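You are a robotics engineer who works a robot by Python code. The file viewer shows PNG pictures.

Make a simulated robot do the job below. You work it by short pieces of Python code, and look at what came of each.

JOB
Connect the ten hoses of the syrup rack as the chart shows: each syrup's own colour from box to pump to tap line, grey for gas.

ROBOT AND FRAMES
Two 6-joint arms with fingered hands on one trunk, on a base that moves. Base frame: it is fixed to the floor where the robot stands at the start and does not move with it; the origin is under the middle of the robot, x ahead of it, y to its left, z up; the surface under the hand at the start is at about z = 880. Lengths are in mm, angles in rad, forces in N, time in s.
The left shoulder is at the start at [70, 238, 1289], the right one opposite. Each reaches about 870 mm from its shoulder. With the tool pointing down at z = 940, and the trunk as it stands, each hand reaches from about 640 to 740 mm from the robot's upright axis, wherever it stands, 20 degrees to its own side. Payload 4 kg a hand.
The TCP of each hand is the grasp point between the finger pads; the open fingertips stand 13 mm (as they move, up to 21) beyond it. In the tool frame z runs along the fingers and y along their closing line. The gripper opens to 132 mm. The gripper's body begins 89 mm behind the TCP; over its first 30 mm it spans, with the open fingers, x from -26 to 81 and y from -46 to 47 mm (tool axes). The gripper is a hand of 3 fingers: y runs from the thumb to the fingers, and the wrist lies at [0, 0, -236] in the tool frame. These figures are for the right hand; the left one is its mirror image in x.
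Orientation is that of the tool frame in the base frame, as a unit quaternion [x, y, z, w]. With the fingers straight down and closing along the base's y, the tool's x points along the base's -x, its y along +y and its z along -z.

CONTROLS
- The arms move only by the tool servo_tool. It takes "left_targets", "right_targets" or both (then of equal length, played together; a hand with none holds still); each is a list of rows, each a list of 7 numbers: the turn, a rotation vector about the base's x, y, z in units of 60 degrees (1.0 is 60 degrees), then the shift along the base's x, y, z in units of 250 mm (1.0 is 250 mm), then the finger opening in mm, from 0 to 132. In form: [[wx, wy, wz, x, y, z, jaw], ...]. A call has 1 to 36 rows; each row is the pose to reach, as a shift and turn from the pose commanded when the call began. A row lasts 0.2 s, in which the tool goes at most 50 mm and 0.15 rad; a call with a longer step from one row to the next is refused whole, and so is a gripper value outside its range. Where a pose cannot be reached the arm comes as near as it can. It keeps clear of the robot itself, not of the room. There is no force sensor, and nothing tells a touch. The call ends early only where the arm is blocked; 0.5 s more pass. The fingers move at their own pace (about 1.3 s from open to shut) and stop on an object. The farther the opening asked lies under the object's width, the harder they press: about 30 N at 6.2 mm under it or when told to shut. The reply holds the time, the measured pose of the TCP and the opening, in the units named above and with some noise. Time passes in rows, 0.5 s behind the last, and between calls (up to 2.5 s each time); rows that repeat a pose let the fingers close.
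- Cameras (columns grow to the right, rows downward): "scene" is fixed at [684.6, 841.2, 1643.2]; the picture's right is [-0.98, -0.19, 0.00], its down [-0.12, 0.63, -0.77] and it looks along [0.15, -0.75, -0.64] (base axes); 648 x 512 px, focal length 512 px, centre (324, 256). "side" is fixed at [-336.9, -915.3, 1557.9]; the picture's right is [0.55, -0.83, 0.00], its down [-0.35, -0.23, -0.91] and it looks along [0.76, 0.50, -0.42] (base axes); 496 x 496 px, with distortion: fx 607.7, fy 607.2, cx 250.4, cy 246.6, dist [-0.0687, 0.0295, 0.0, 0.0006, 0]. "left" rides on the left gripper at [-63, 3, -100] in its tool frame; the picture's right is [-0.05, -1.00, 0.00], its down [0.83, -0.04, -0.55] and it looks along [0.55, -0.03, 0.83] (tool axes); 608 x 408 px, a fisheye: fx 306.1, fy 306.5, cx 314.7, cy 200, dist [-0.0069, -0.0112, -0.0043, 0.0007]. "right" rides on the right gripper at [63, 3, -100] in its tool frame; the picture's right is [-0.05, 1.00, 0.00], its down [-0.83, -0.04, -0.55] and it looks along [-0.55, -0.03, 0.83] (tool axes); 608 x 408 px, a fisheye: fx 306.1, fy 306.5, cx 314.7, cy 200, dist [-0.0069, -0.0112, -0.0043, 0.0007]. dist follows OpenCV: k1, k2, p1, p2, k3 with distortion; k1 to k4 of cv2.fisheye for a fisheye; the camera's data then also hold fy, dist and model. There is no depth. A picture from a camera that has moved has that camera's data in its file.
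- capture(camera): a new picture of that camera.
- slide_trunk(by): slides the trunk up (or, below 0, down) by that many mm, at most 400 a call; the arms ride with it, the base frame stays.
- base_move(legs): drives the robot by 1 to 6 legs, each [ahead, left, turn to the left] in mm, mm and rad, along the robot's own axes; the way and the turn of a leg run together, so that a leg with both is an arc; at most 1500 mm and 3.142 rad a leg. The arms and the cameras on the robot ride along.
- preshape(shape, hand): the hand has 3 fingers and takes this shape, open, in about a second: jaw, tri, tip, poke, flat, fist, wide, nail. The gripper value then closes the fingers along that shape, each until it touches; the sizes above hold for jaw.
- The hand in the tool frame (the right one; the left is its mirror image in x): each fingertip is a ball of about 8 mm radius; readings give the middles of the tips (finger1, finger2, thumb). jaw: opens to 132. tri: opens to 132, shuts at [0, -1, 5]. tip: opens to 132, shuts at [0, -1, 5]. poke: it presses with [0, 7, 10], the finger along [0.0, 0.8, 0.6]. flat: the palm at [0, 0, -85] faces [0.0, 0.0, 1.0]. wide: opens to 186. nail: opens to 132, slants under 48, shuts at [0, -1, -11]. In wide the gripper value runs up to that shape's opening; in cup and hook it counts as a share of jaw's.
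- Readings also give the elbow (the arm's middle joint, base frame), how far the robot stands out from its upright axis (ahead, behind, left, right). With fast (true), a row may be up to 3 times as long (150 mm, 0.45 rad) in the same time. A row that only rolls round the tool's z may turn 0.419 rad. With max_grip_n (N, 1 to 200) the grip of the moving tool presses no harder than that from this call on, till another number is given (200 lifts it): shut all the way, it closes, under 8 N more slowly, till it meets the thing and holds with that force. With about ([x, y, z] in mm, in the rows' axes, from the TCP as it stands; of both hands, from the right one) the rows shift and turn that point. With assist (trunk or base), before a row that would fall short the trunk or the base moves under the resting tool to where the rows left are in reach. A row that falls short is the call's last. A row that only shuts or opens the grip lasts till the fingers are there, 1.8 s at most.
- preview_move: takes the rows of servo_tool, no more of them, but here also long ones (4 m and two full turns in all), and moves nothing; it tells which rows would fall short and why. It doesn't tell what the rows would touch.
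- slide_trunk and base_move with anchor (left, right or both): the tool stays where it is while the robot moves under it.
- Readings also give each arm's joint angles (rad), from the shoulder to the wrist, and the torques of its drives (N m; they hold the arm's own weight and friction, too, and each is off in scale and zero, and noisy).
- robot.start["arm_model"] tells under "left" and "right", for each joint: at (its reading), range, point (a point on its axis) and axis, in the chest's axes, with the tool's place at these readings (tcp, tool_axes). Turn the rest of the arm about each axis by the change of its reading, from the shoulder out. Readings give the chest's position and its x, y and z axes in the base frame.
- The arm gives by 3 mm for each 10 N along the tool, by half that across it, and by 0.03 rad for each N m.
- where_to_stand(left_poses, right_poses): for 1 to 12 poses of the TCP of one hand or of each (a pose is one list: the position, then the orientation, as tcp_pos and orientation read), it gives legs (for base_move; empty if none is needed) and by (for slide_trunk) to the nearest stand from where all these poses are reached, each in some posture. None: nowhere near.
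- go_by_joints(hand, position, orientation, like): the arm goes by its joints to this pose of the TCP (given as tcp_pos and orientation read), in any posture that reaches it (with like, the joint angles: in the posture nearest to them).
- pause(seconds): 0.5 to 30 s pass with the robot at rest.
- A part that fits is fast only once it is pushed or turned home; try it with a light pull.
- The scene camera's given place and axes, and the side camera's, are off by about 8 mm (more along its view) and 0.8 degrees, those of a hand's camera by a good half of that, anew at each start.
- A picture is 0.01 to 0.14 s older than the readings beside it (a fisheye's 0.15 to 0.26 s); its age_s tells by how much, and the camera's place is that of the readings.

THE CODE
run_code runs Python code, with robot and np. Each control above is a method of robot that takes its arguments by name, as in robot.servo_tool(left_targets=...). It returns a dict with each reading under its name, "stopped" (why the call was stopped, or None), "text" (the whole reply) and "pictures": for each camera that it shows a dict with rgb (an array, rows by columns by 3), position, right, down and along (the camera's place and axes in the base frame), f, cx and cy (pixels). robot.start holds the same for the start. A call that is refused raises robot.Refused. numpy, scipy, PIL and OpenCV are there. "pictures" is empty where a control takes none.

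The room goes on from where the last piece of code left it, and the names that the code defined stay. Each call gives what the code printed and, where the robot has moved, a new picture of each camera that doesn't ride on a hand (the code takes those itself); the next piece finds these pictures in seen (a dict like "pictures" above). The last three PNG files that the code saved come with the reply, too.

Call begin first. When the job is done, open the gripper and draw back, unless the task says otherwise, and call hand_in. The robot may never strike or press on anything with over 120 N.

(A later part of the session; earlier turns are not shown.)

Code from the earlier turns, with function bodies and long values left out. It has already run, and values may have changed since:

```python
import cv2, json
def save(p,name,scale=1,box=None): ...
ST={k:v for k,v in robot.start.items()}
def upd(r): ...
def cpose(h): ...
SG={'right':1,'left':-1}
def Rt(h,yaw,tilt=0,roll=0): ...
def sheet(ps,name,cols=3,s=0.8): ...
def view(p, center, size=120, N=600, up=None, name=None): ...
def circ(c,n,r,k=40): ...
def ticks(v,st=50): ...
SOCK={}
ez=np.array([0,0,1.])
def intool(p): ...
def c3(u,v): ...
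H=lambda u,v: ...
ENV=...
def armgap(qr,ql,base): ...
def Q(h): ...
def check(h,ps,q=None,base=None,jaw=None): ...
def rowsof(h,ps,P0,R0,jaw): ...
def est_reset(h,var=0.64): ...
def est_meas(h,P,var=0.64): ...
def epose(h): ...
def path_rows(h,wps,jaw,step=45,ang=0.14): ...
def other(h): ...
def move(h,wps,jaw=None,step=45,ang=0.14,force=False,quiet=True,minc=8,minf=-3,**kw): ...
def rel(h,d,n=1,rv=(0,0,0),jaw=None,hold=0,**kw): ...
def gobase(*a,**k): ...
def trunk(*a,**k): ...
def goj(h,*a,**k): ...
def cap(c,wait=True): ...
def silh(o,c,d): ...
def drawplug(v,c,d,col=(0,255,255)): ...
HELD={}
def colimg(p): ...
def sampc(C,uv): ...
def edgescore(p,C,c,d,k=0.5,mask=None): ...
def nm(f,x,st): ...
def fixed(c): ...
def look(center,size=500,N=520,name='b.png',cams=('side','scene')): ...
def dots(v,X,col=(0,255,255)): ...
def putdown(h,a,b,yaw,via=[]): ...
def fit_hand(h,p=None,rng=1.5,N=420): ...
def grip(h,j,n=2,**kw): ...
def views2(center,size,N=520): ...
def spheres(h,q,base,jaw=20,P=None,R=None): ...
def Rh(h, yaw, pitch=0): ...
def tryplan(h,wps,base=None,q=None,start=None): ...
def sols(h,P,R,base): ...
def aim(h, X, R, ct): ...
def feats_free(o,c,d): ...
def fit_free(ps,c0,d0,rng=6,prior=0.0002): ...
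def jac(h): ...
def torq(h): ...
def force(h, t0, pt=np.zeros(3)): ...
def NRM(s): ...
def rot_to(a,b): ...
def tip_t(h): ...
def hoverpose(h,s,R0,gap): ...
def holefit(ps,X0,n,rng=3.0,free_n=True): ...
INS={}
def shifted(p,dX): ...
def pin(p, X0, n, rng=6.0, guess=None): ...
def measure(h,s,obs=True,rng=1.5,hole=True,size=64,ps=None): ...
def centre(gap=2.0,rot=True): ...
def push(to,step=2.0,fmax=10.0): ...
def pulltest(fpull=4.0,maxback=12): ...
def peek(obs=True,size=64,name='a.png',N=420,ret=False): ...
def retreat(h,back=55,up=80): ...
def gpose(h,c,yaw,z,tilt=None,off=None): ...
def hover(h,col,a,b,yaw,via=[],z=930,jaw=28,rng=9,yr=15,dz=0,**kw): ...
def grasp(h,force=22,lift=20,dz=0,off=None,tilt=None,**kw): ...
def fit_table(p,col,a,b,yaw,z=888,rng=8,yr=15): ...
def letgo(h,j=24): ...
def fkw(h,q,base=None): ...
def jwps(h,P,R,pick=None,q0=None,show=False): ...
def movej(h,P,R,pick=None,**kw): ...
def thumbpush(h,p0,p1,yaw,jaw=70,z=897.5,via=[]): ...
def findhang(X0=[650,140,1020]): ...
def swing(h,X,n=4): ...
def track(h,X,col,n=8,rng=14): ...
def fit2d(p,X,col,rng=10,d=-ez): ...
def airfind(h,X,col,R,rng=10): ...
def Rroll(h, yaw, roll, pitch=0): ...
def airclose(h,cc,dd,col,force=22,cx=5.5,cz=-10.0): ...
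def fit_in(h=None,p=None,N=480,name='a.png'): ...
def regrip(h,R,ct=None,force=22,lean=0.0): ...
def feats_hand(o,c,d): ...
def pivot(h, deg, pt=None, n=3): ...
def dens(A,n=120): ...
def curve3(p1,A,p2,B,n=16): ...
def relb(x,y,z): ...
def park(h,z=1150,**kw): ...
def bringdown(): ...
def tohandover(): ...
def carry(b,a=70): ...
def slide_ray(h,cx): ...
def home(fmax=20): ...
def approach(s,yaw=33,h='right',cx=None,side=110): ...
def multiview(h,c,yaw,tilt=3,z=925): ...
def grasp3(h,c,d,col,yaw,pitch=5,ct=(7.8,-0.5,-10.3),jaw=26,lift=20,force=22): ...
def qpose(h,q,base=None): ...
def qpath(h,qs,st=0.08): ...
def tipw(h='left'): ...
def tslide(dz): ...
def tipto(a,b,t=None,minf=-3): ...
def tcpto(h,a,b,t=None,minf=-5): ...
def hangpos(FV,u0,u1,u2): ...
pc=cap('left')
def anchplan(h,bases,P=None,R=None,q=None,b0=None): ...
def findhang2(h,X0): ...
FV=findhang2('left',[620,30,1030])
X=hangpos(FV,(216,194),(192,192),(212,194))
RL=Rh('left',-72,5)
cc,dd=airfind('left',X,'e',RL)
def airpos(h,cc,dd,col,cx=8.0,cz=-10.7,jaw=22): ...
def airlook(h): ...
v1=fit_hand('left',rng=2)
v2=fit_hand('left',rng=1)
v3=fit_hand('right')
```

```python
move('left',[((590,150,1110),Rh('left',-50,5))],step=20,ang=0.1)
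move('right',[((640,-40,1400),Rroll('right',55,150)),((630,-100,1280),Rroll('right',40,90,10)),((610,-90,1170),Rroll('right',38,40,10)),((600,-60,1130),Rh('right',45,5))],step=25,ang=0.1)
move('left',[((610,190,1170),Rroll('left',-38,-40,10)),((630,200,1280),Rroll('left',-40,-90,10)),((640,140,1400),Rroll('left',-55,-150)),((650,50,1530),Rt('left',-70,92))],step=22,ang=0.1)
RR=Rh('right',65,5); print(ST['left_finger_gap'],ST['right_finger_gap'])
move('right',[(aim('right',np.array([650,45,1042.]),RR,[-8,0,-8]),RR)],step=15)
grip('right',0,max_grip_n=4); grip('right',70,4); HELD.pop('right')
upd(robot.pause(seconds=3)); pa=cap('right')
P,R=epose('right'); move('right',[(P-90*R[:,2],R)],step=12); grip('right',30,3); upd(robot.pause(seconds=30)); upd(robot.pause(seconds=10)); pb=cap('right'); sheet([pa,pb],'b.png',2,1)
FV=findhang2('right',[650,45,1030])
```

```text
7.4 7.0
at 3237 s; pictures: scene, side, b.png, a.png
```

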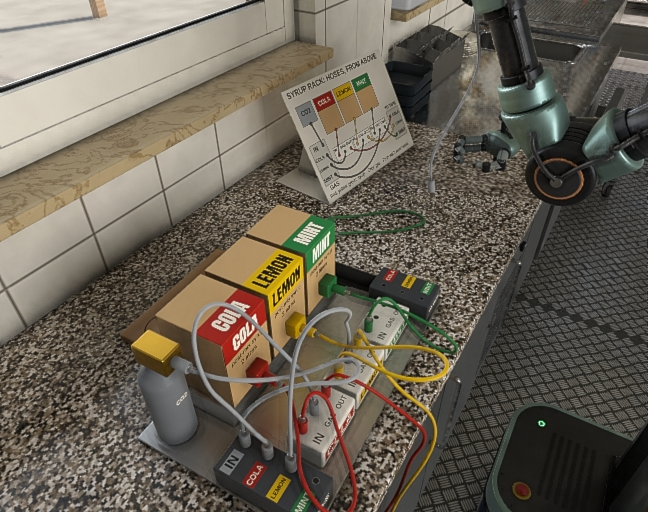

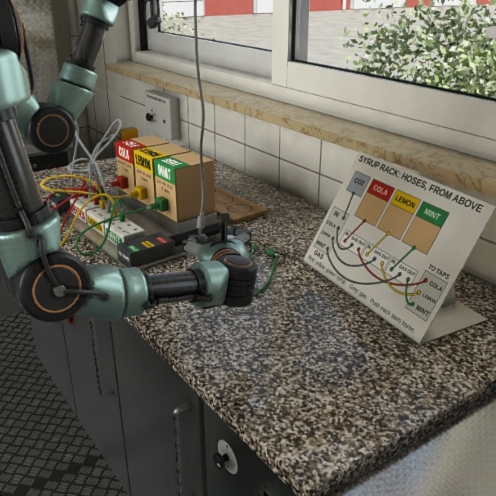

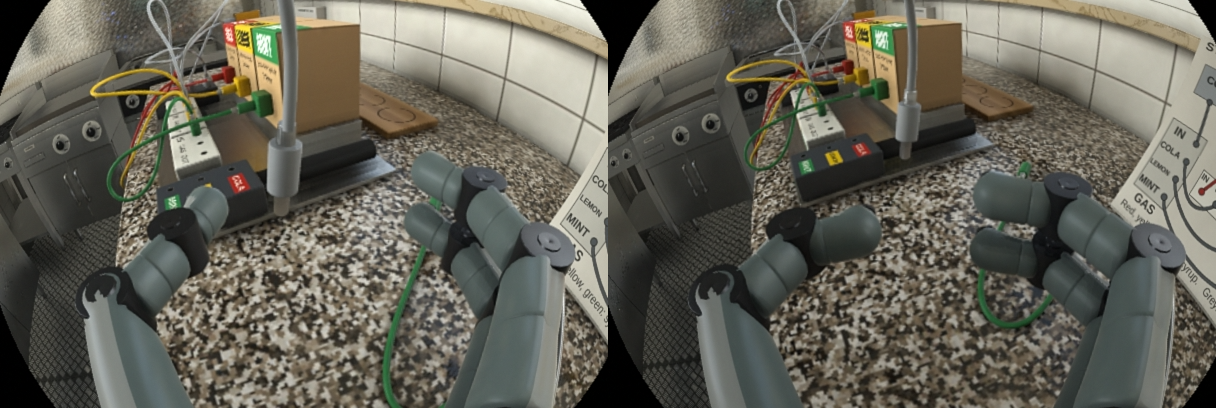

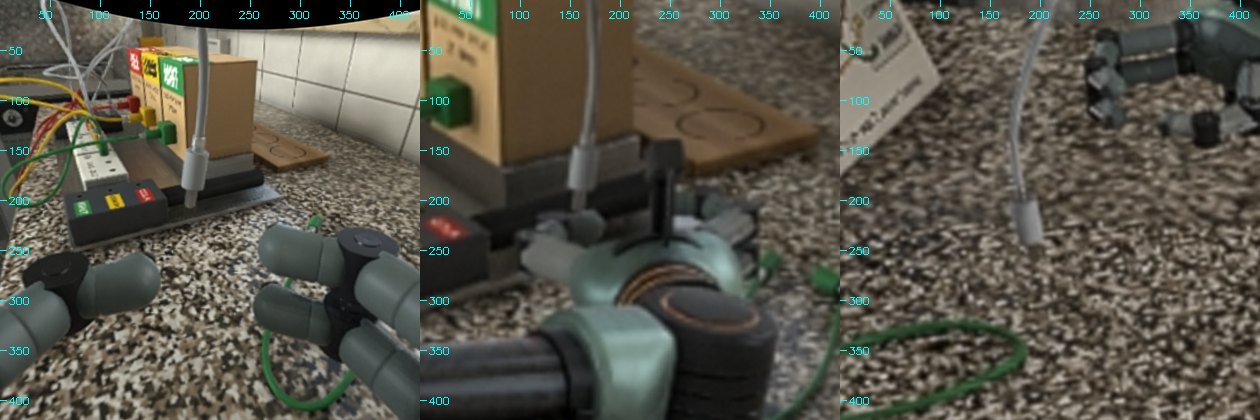

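```python
X=hangpos(FV,(195,170),(162,170),(189,221))
cc,dd=airfind('right',X,'e',Rh('right',66,4))
vs=airpos('right',cc,dd,'e',cx=7.8,jaw=24)
```

```text
[ 652.5   79.9 1042.1] [ 654.    79.4 1042.2]
X [ 652.6   80.3 1042.6] [[-0.5, 0.9], [0.7, 3.2], [-2.1, -1.1], [1.1, -2.7], [0.7, -1.1]] in tool [-6.2 -0.5 -7.5]
False [1.2 2.6 2.6] [1.8 2.9 1.4]
at 3251 s; pictures: scene, side, a.png, b.png
```

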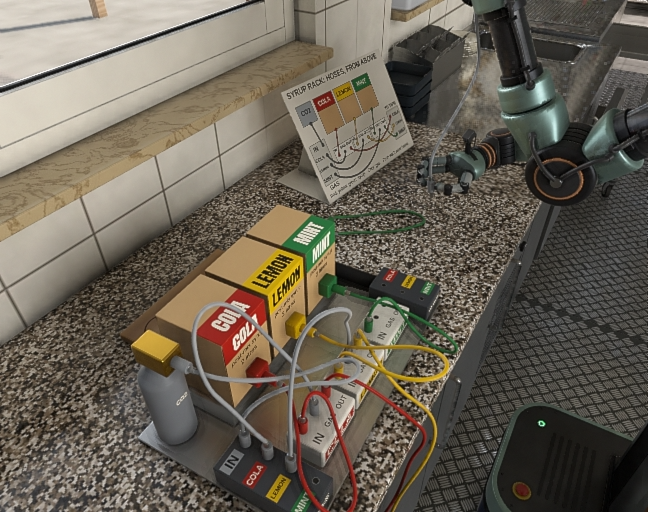

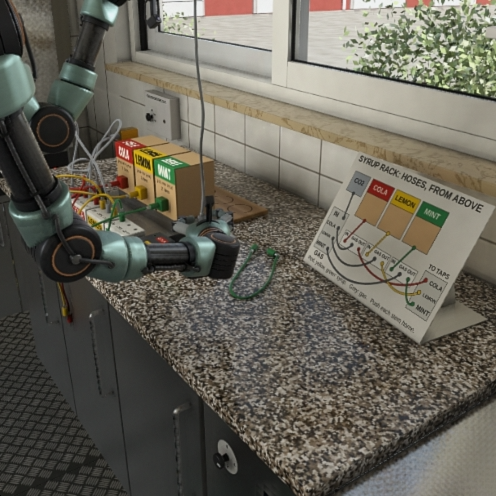

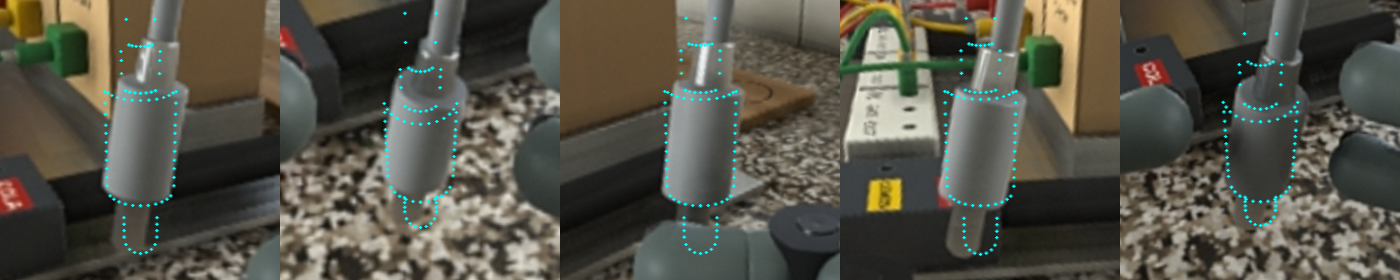

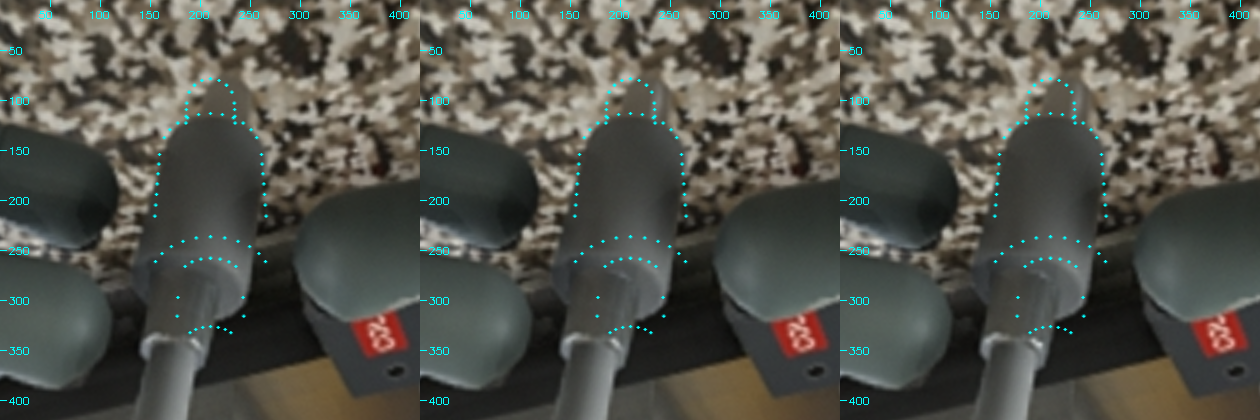

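```python
P,R=epose('right'); rel('right',R@np.array([0.3,0.5,1.3]))
grip('right',0,max_grip_n=5); v1=fit_hand('right',rng=2); print(ST['right_finger_gap']); grip('right',0,max_grip_n=22); v2=fit_hand('right',rng=1); print(ST['right_finger_gap'])
if ST['right_finger_gap']>6:
    move('right',[((600,-30,1100),Rh('right',50,5))],step=20,ang=0.1)
    move('left',[((640,140,1400),Rroll('left',-55,-150)),((630,200,1280),Rroll('left',-40,-90,10)),((610,190,1170),Rroll('left',-38,-40,10)),((590,200,1130),Rh('left',-45,5))],step=25,ang=0.1)
    sheet(views2((620,70,1200),560,520),'a.png',2,1); sheet([v1,v2,fit_hand('right'),fit_hand('left')],'c.png',4,0.9)
print(ST['left_finger_gap'],ST['right_finger_gap'])
```

```text
right held c [ -7.2  -1.9 -11.1] yaw -6.4 pitch 0.9 shift [-0.5 -0.1 -6.5  3.2] score 0.33 y [10.8, 12.6, -15.3]
9.7
right held c [ -7.9  -1.8 -11.1] yaw -4.5 pitch 0.9 shift [ 0.6 -0.   1.8 -0.1] score 0.33 y [10.5, 11.6, -15.4]
8.5
right held c [ -8.2  -1.7 -11.1] yaw -4.9 pitch 1.2 shift [ 0.3  0.2 -0.4 -0.3] score 0.34 y [10.5, 11.6, -15.2]
left held c [  7.7  -1.8 -10.5] yaw -3.1 pitch 6.4 shift [-0.2  0.2 -0.1  0.8] score 0.28 y [10.5, 11.6, -13.9]
7.4 8.3
at 3267 s; pictures: scene, side, a.png, c.png
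```

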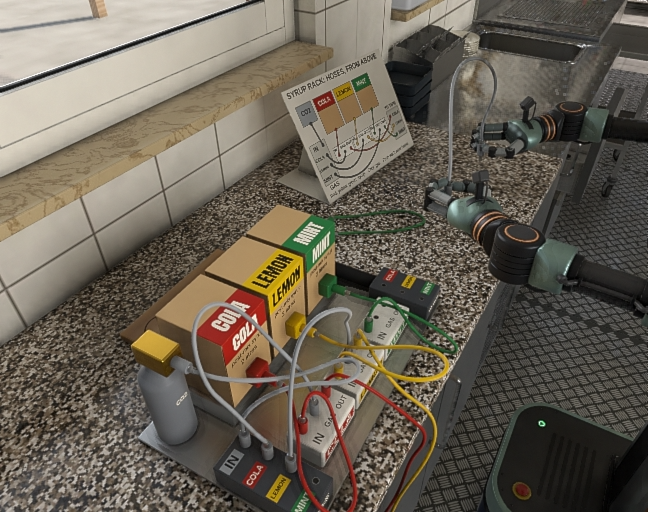

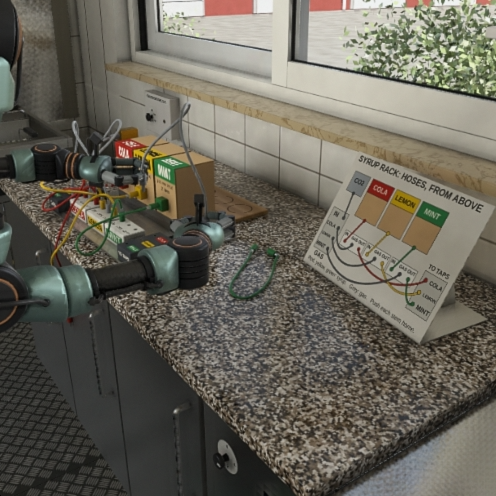

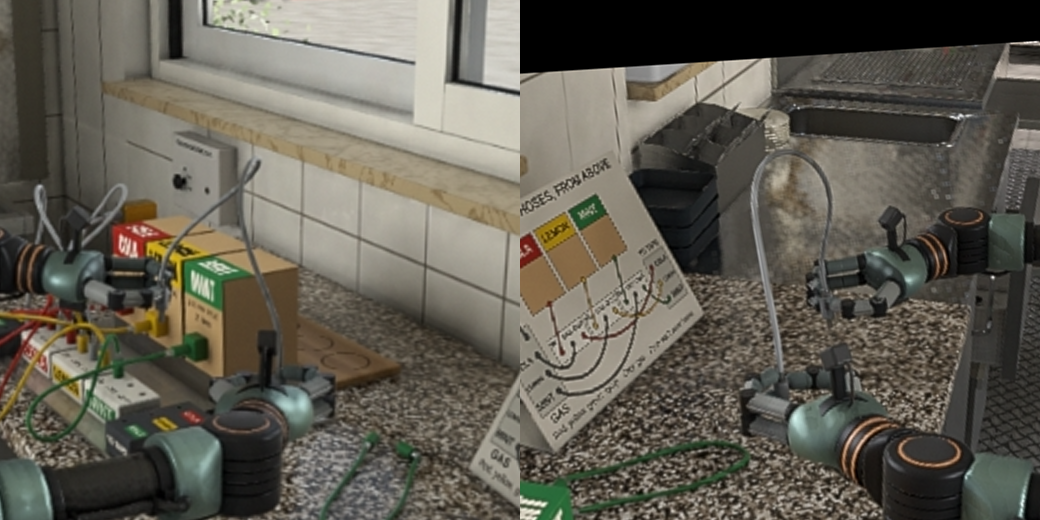

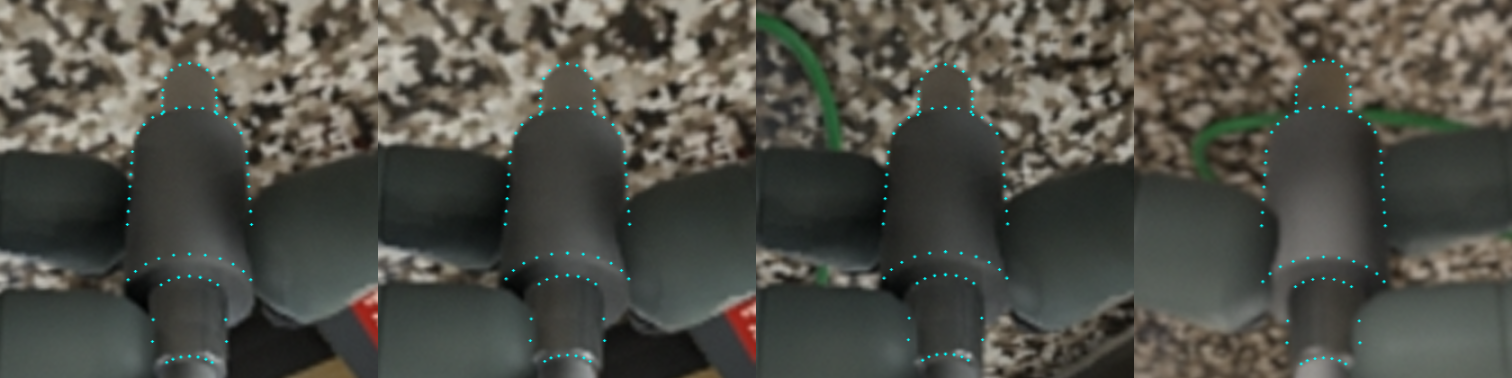

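```python
move('left',[((530,140,1160),Rh('left',-52,5))],step=20); move('right',[((540,-110,1160),Rh('right',42,5))],step=20)
gobase(55,400,0); gobase(60,700,0)
print(cpose('left')[0],cpose('right')[0])
sheet(views2((540,660,1080),620,620),'a.png',2,1); sheet([cap('left'),cap('right')],'b.png',2,1.1)
```

```text
base [ 57.2 403. ] -0.004 1488
base [ 60.5 707. ] -0.003 1490
[ 482.5  788.9 1160.7] [ 491.4  538.6 1161. ]
at 3281 s; pictures: scene, side, a.png, b.png
```

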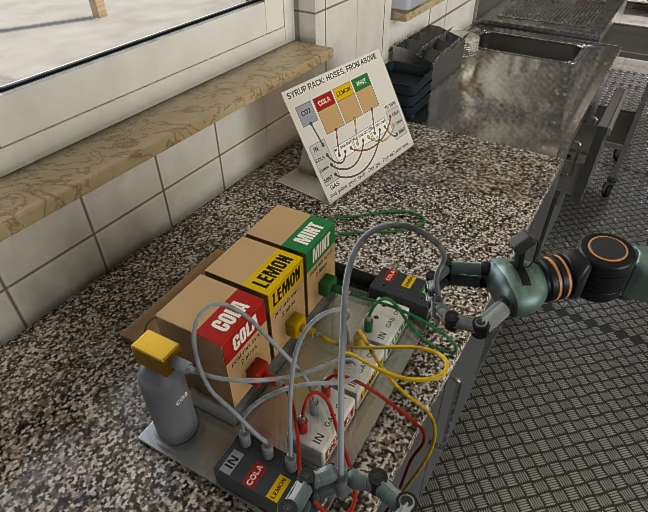

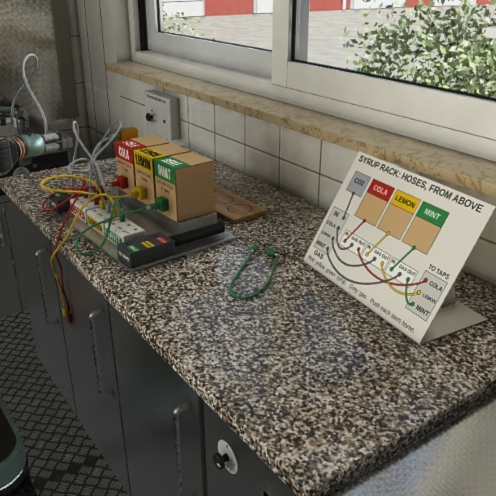

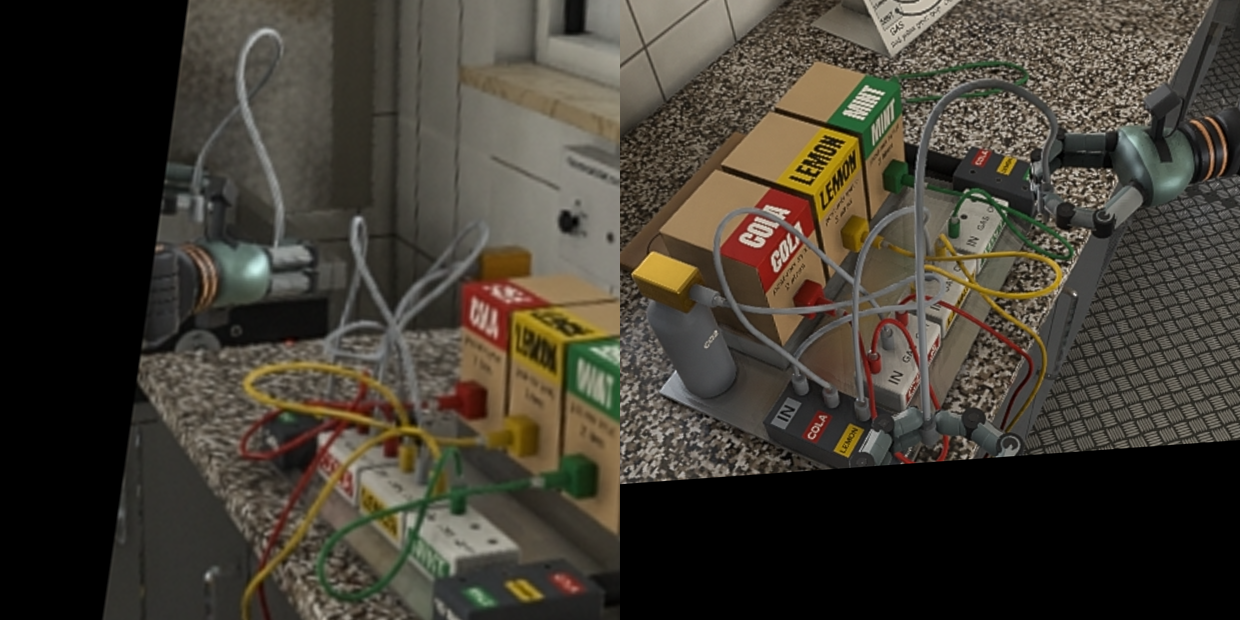

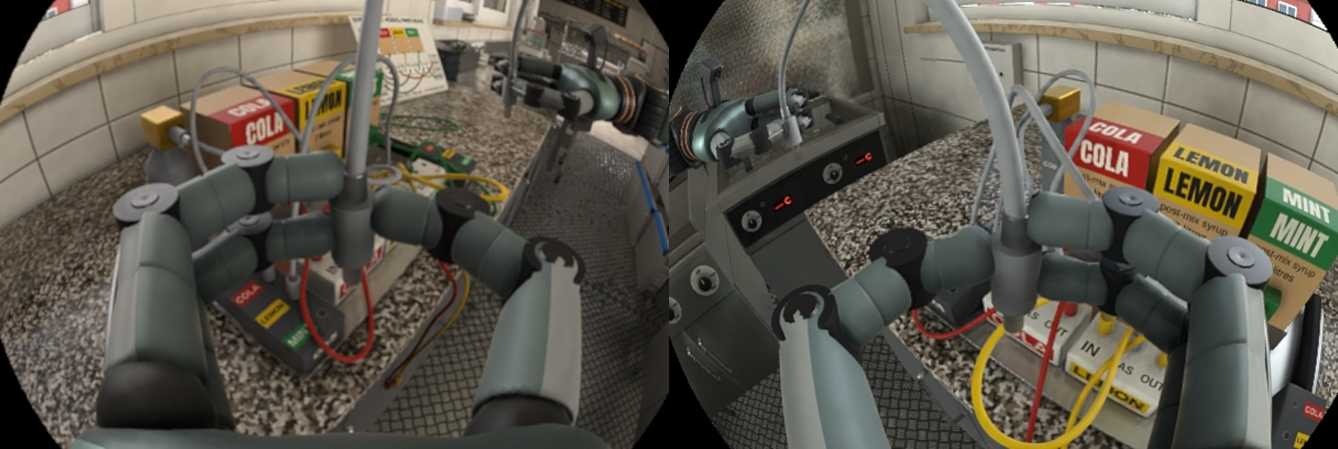

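```python
move('right',[((495,590,1150),Rh('right',48,5))],step=20)
move('left',[((500,830,1060),Rh('left',-55,5)),((535,800,1000),Rh('left',-55,5))],step=18)
p1=cap('left'); p2=cap('right'); save(p1,'a.png',scale=2)
V3=[view(x,SOCK['gM']+[0,0,10],170,480,up=ez) for x in (p1,p2,fixed('scene'))]
for v in V3: dots(v,circ(SOCK['gM'],ez,4.6,13),(255,255,0))
sheet([ticks(v) for v in V3],'b.png',3,1)
```

```text
at 3287 s; pictures: scene, side, a.png, b.png
```

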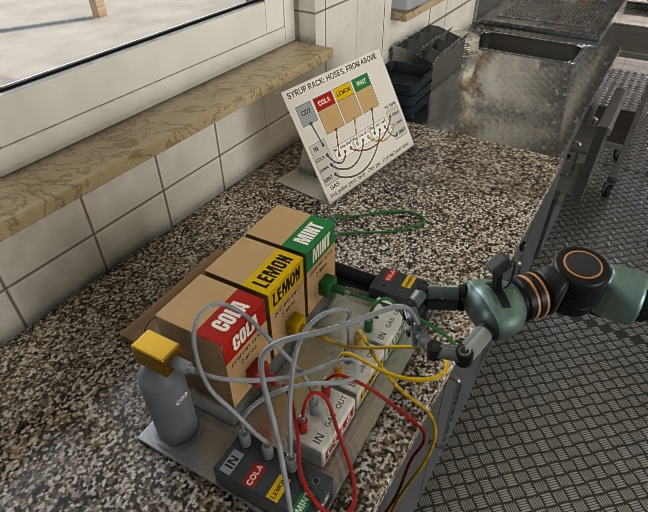

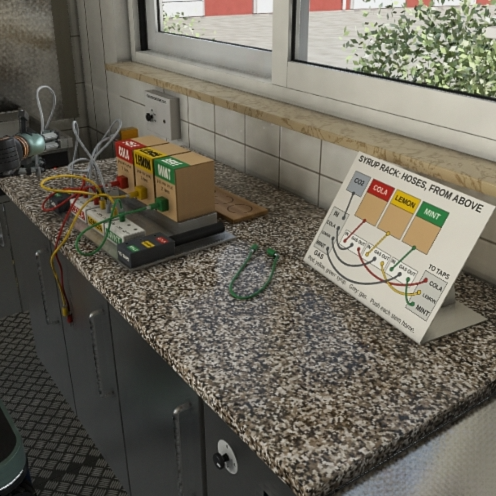

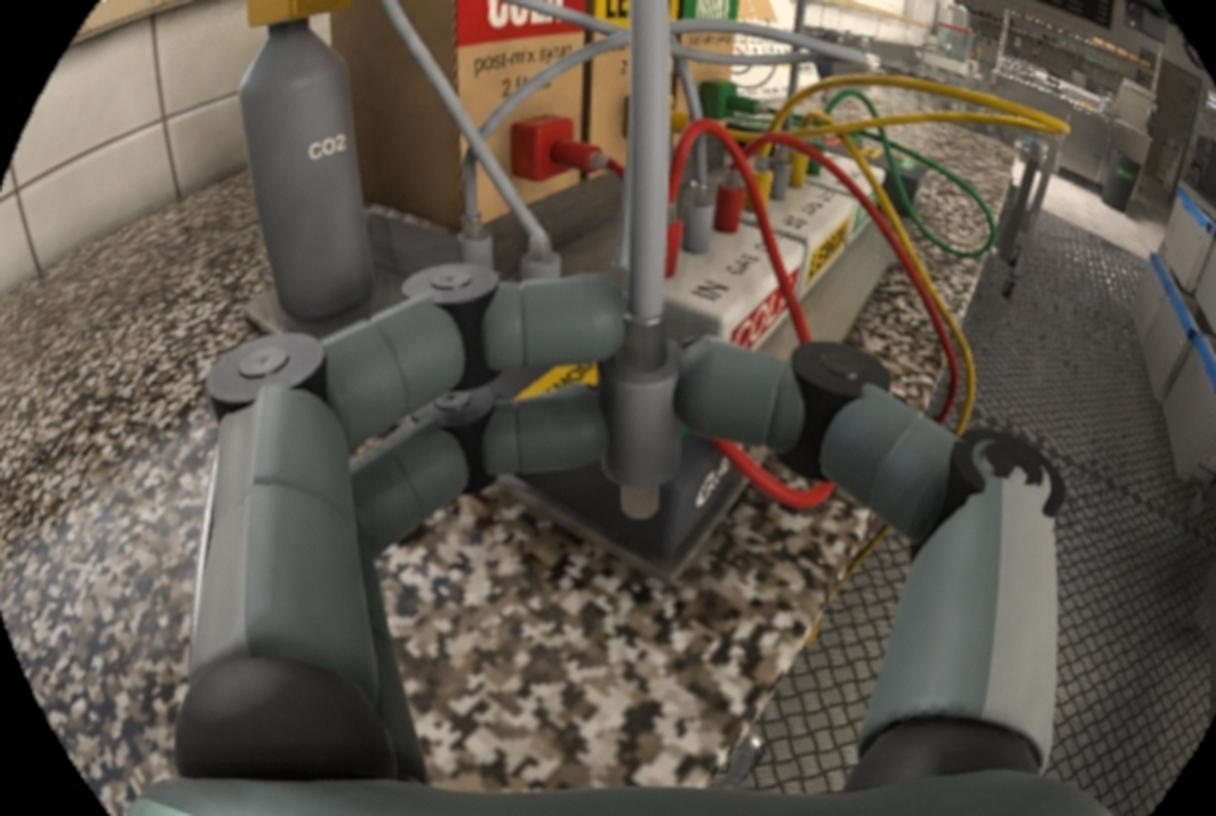

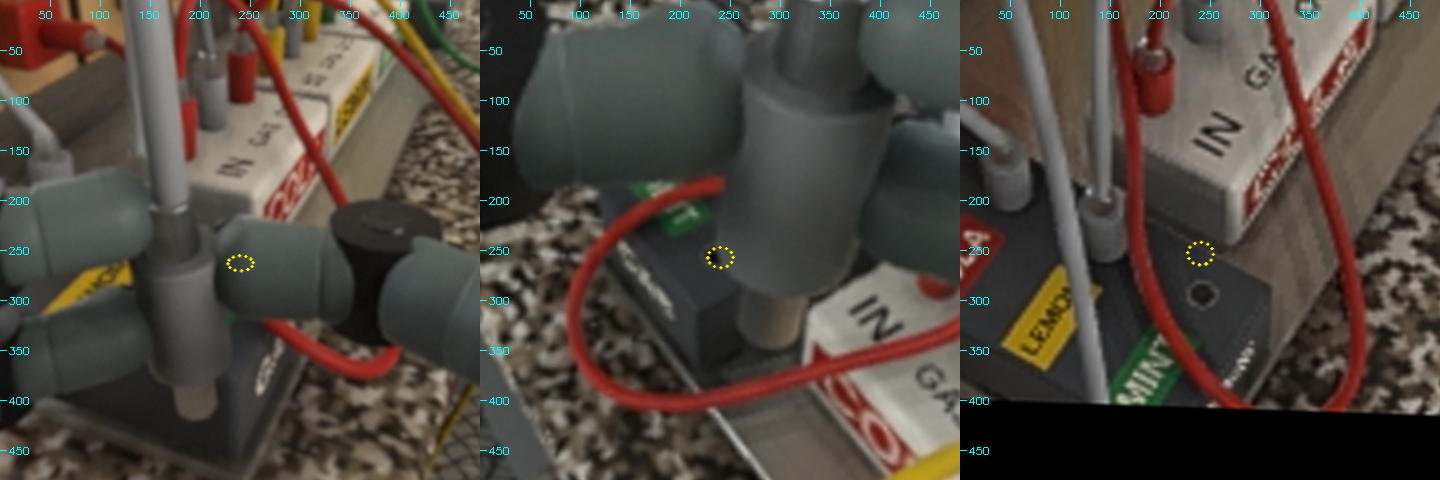

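```python
fit_hand('left'); slide_ray('left',7.8)
PH,RH=hoverpose('left','gM',Rh('left',-55,5),10); print(PH,RH[:,2]*100)
move('left',[(PH+[-12,75,8],RH),(PH+[-3,50,0],RH)],step=12); pa=cap('left')
move('left',[(PH+[0,25,0],RH)],step=6); pb=cap('left')
move('left',[(PH,RH)],step=6); pc=cap('left')
sheet([pa,pb,pc],'c.png',2,1)
v=fit_hand('left'); slide_ray('left',7.8); measure('left','gM',obs=False)
sheet([cv2.resize(v['rgb'],(480,480)),view(cap('right'),SOCK['gM']+[0,0,20],140,480,up=ez),view(fixed('scene'),SOCK['gM']+[0,0,60],300,480,up=ez)],'b.png',3,0.9)
```

```text
left held c [  7.8  -1.7 -10.6] yaw -3.1 pitch 6.0 shift [ 0.1 -0.2  0.1  0.4] score 0.27 y [10.5, 11.6, -13.9]
c_t [  7.8  -1.7 -10.6]
[567.6 704.5 975.2] [ 57.5 -81.2 -10.4]
Traceback (most recent call last):
  File "code325", line 5, in <module>
    move('left',[(PH,RH)],step=6); pc=cap('left')
    ~~~~^^^^^^^^^^^^^^^^^^^^^^^^^
  File "code28", line 25, in move
    if cl[0][0]<minc or cl[1][0]<minf: raise Exception(f'clearance {cl}')
                                       ^^^^^^^^^^^^^^^^^^^^^^^^^^^^^^^^^^
Exception: clearance [(55.1, 'loops', 'cam'), (-8.7, 'loops', 'finger')]
at 3292 s; pictures: scene, side
```

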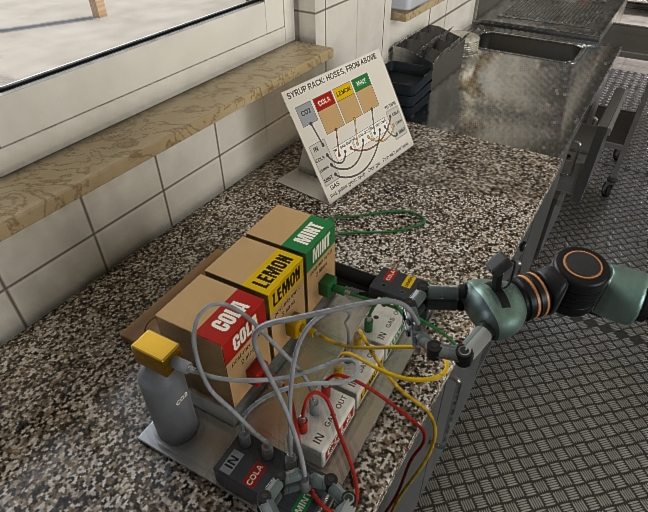

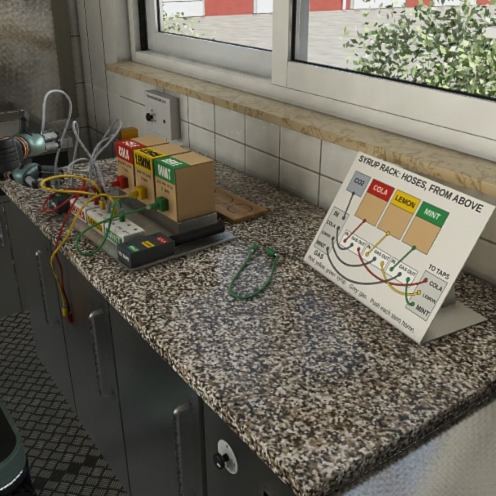

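```python
LOOPS=ENV.pop('loops')
move('left',[(PH,RH)],step=6); pc=cap('left')
sheet([pa,pb,pc],'c.png',2,1)
v=fit_hand('left'); slide_ray('left',7.8); measure('left','gM',obs=False)
sheet([cv2.resize(v['rgb'],(480,480)),view(cap('right'),SOCK['gM']+[0,0,20],140,480,up=ez),view(fixed('scene'),SOCK['gM']+[0,0,60],300,480,up=ez)],'b.png',3,0.9)
```

```text
left held c [  8.   -1.5 -10.6] yaw -3.7 pitch 6.3 shift [ 0.2 -0.3  0.6 -0.3] score 0.29 y [10.5, 11.6, -14.1]
c_t [  7.8  -1.5 -10.9]
pins [([0.8, 0.6, -0.0], np.float64(0.89))]
tip-hole [ 0.4  1.  10.1] axis err deg [-0.2 -0.3  0. ] c_t [  7.8  -1.5 -10.9] d_t [99.2 -6.5 10.9]
at 3302 s; pictures: scene, side, c.png, a.png, b.png
```

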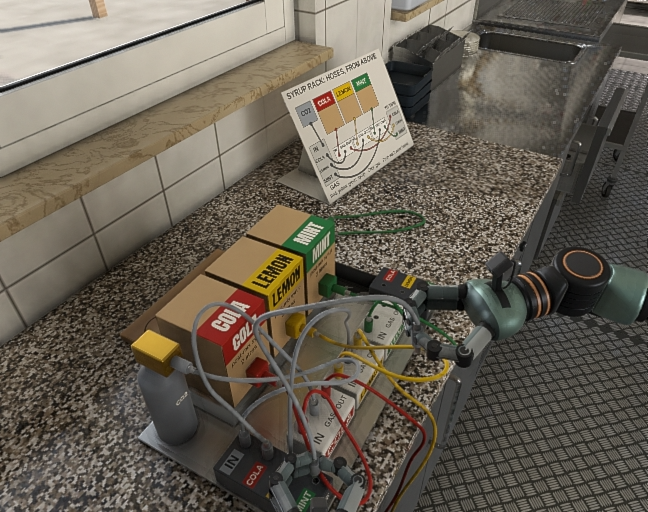

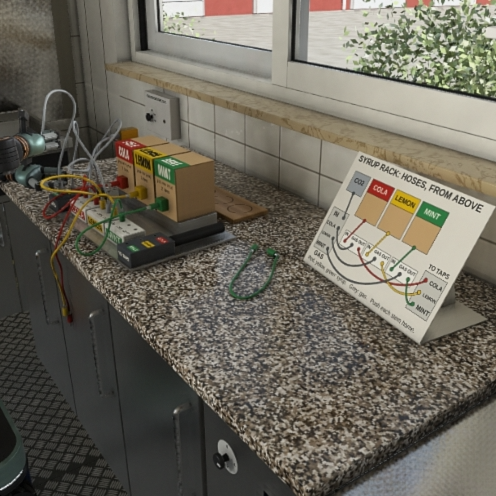

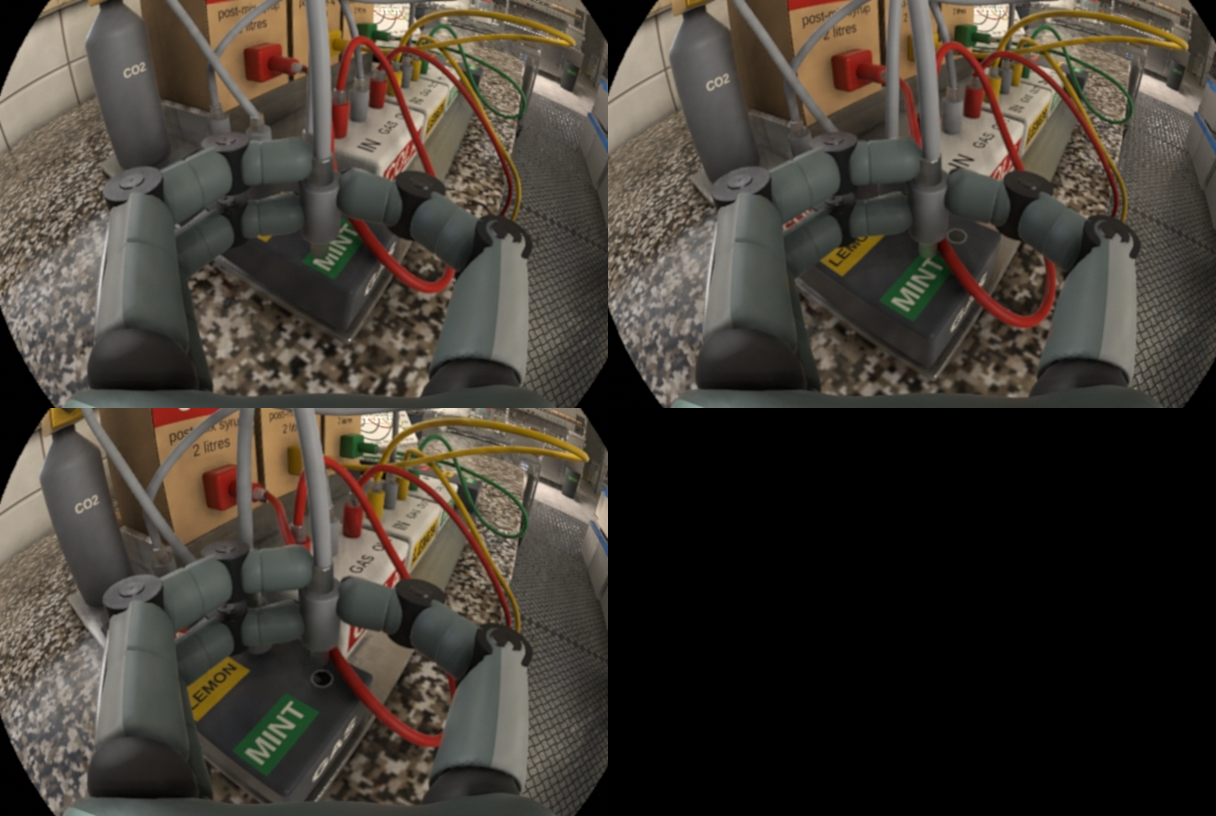

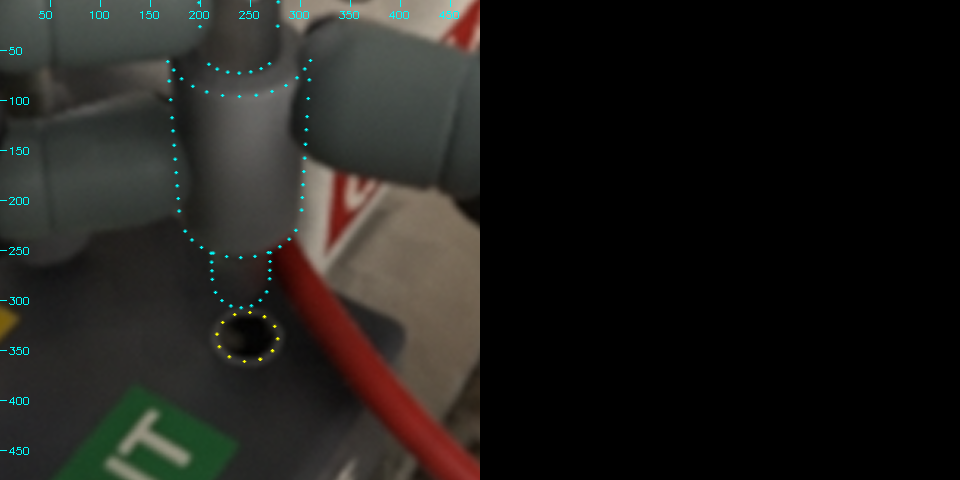

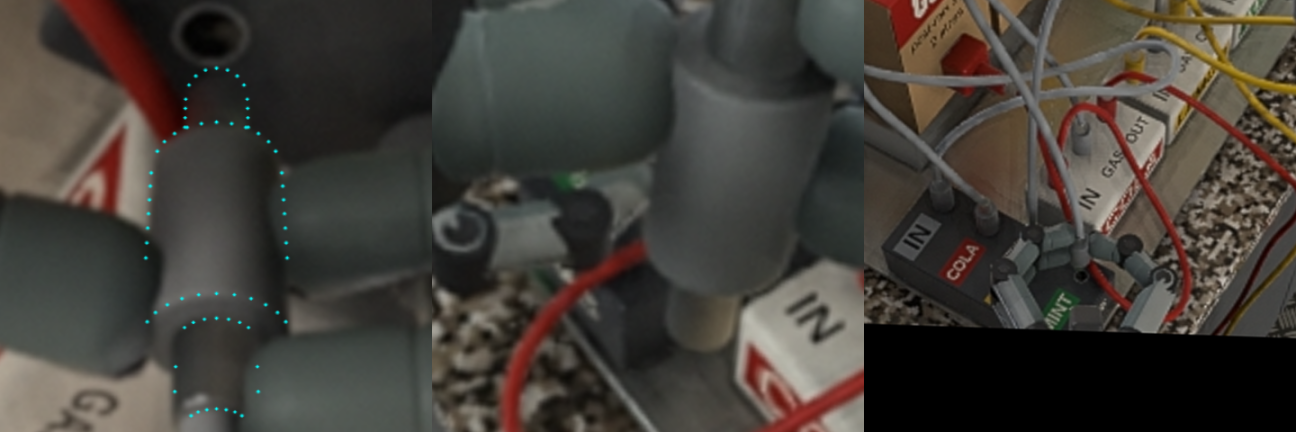

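```python
P0,R0=epose('left'); e=INS['T']-SOCK['gM']; print(e)
Pc=P0-e+[0,0,2.2]
move('left',[(P0+[-4,38,0],R0)],step=10); move('left',[(Pc+[-4,38,0],R0)],step=4); upd(robot.pause(seconds=1)); pa=cap('left')
move('left',[(Pc+[0,12,0],R0)],step=5); pb=cap('left')
move('left',[(Pc,R0)],step=4); pc=cap('left')
sheet([view(x,SOCK['gM']+[0,8,18],110,480,up=ez) for x in (pa,pb,pc)],'c.png',3,1)
measure('left','gM',obs=False,hole=False)
sheet([view(cap('right'),SOCK['gM']+[0,0,20],140,480,up=ez),view(fixed('scene'),SOCK['gM']+[0,0,20],160,480,up=ez)],'b.png',2,0.9)
```

```text
[ 0.4  1.  10.1]
tip-hole [0.  0.1 2.1] axis err deg [-0.2 -0.2  0. ] c_t [  7.8  -1.5 -10.9] d_t [99.2 -6.5 10.9]
at 3320 s; pictures: scene, side, c.png, a.png, b.png
```

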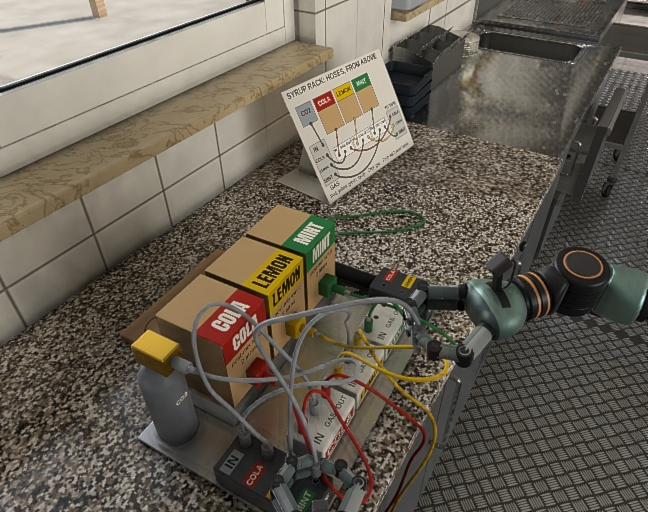

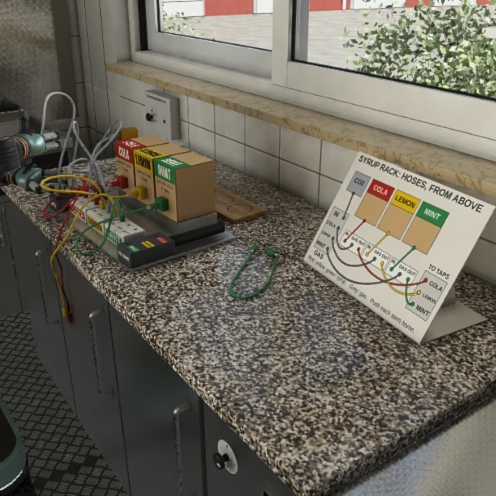

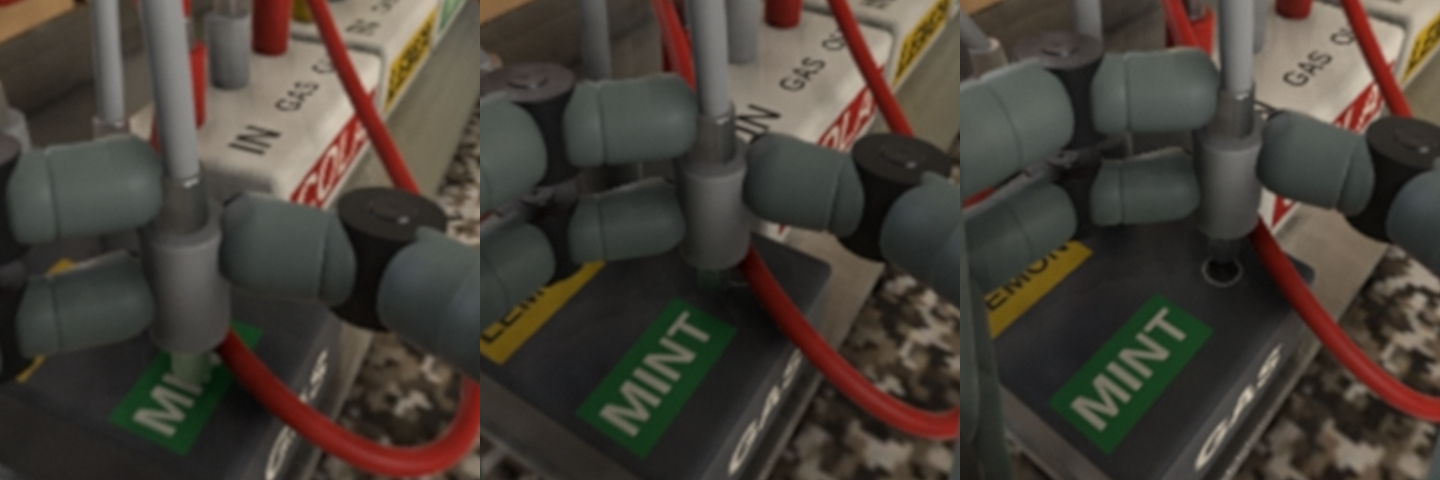

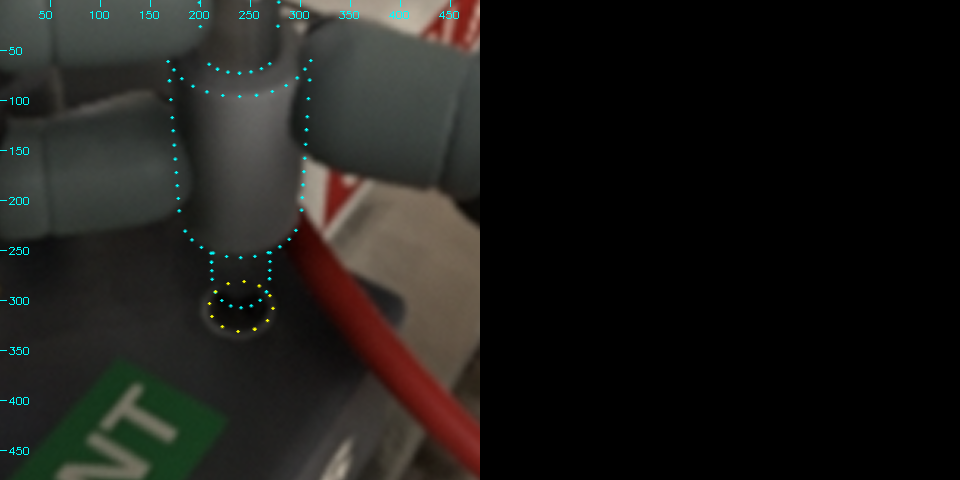

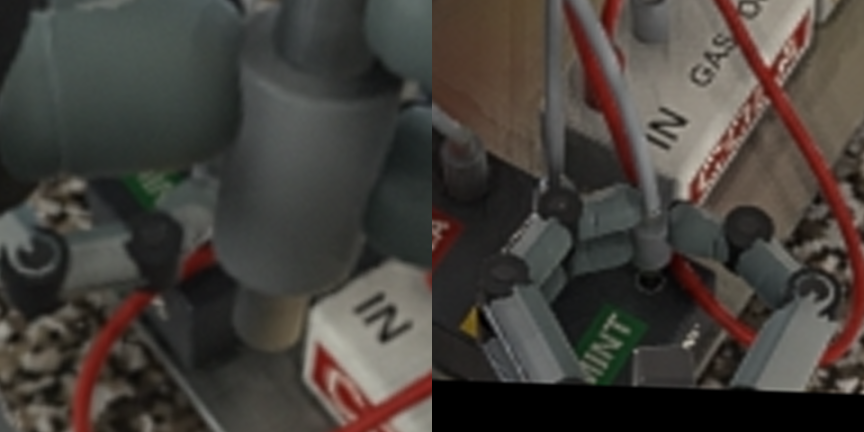

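```python
centre(2); push(12,1.5,7); v=fit_in()
```

```text
-0.5/-0.2 F-0.5 lat[0, 1, 0] | 1.0/-0.5 F2.0 lat[0, 0, 0] | 2.5/-0.3 F3.7 lat[0, 1, 0] | 4.0/-0.2 F8.5 lat[1, -1, 0]
depth 11.6 lean away -3.2 left -1.9 off 0.2 0.5 score 0.24 c_t [ 19.4  -2.6 -10.3] d_t [98.7 -2.8 15.9]
at 3328 s; pictures: scene, side, a.png
```

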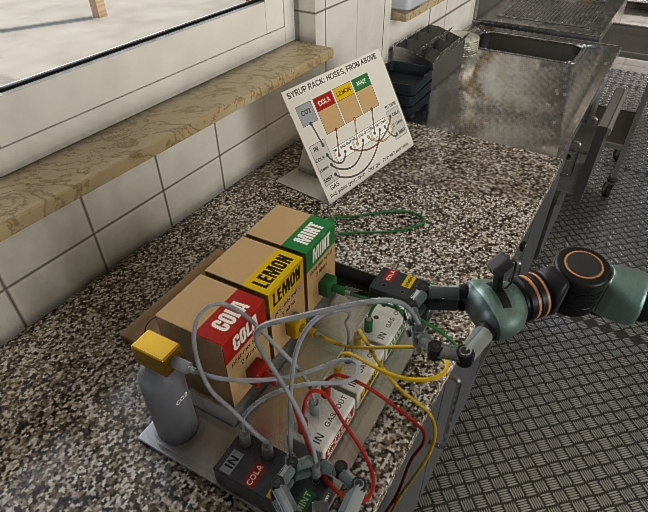

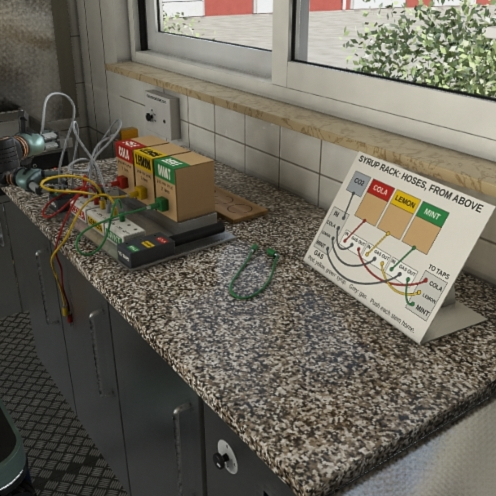

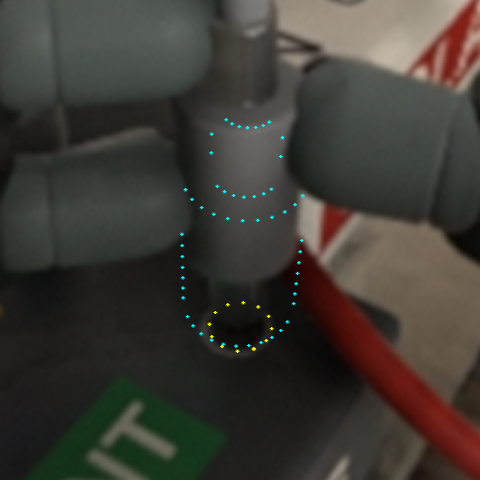

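```python
rel('left',[0,0,3.0]); p=cap('left'); print(force('left',INS['t0'],tip_t('left')))
s0,sc=pin(p,SOCK['gM'],ez); print(s0,sc); ps=shifted(p,s0)
def enh(v,g=2.5):
    v=dict(v); x=v['rgb'].astype(float); x=(x-x.min())*g; v['rgb']=np.ascontiguousarray(np.clip(x,0,255).astype(np.uint8)); return v
v=enh(view(ps,SOCK['gM']+[0,0,5],36,720,up=ez)); v2=enh(view(ps,SOCK['gM']+[0,0,5],36,720,up=ez))
P,R=ps['tcp']; c,d,_=HELD['left']; dots(v2,feats_free(np.asarray(ps['position'],float),P+R@c,R@d)[0]); dots(v2,circ(SOCK['gM'],ez,4.6,13),(255,255,0)); print(P+R@tip_t('left')-SOCK['gM'])
sheet([ticks(v),ticks(v2)],'a.png',2,1)
```

```text
[ 0.3  0.1 -2.7]
[0.7 0.1 0.2] 0.6631835537811043
[-0.3 -0.7 -0.7]
at 3329 s; pictures: scene, side, a.png
```

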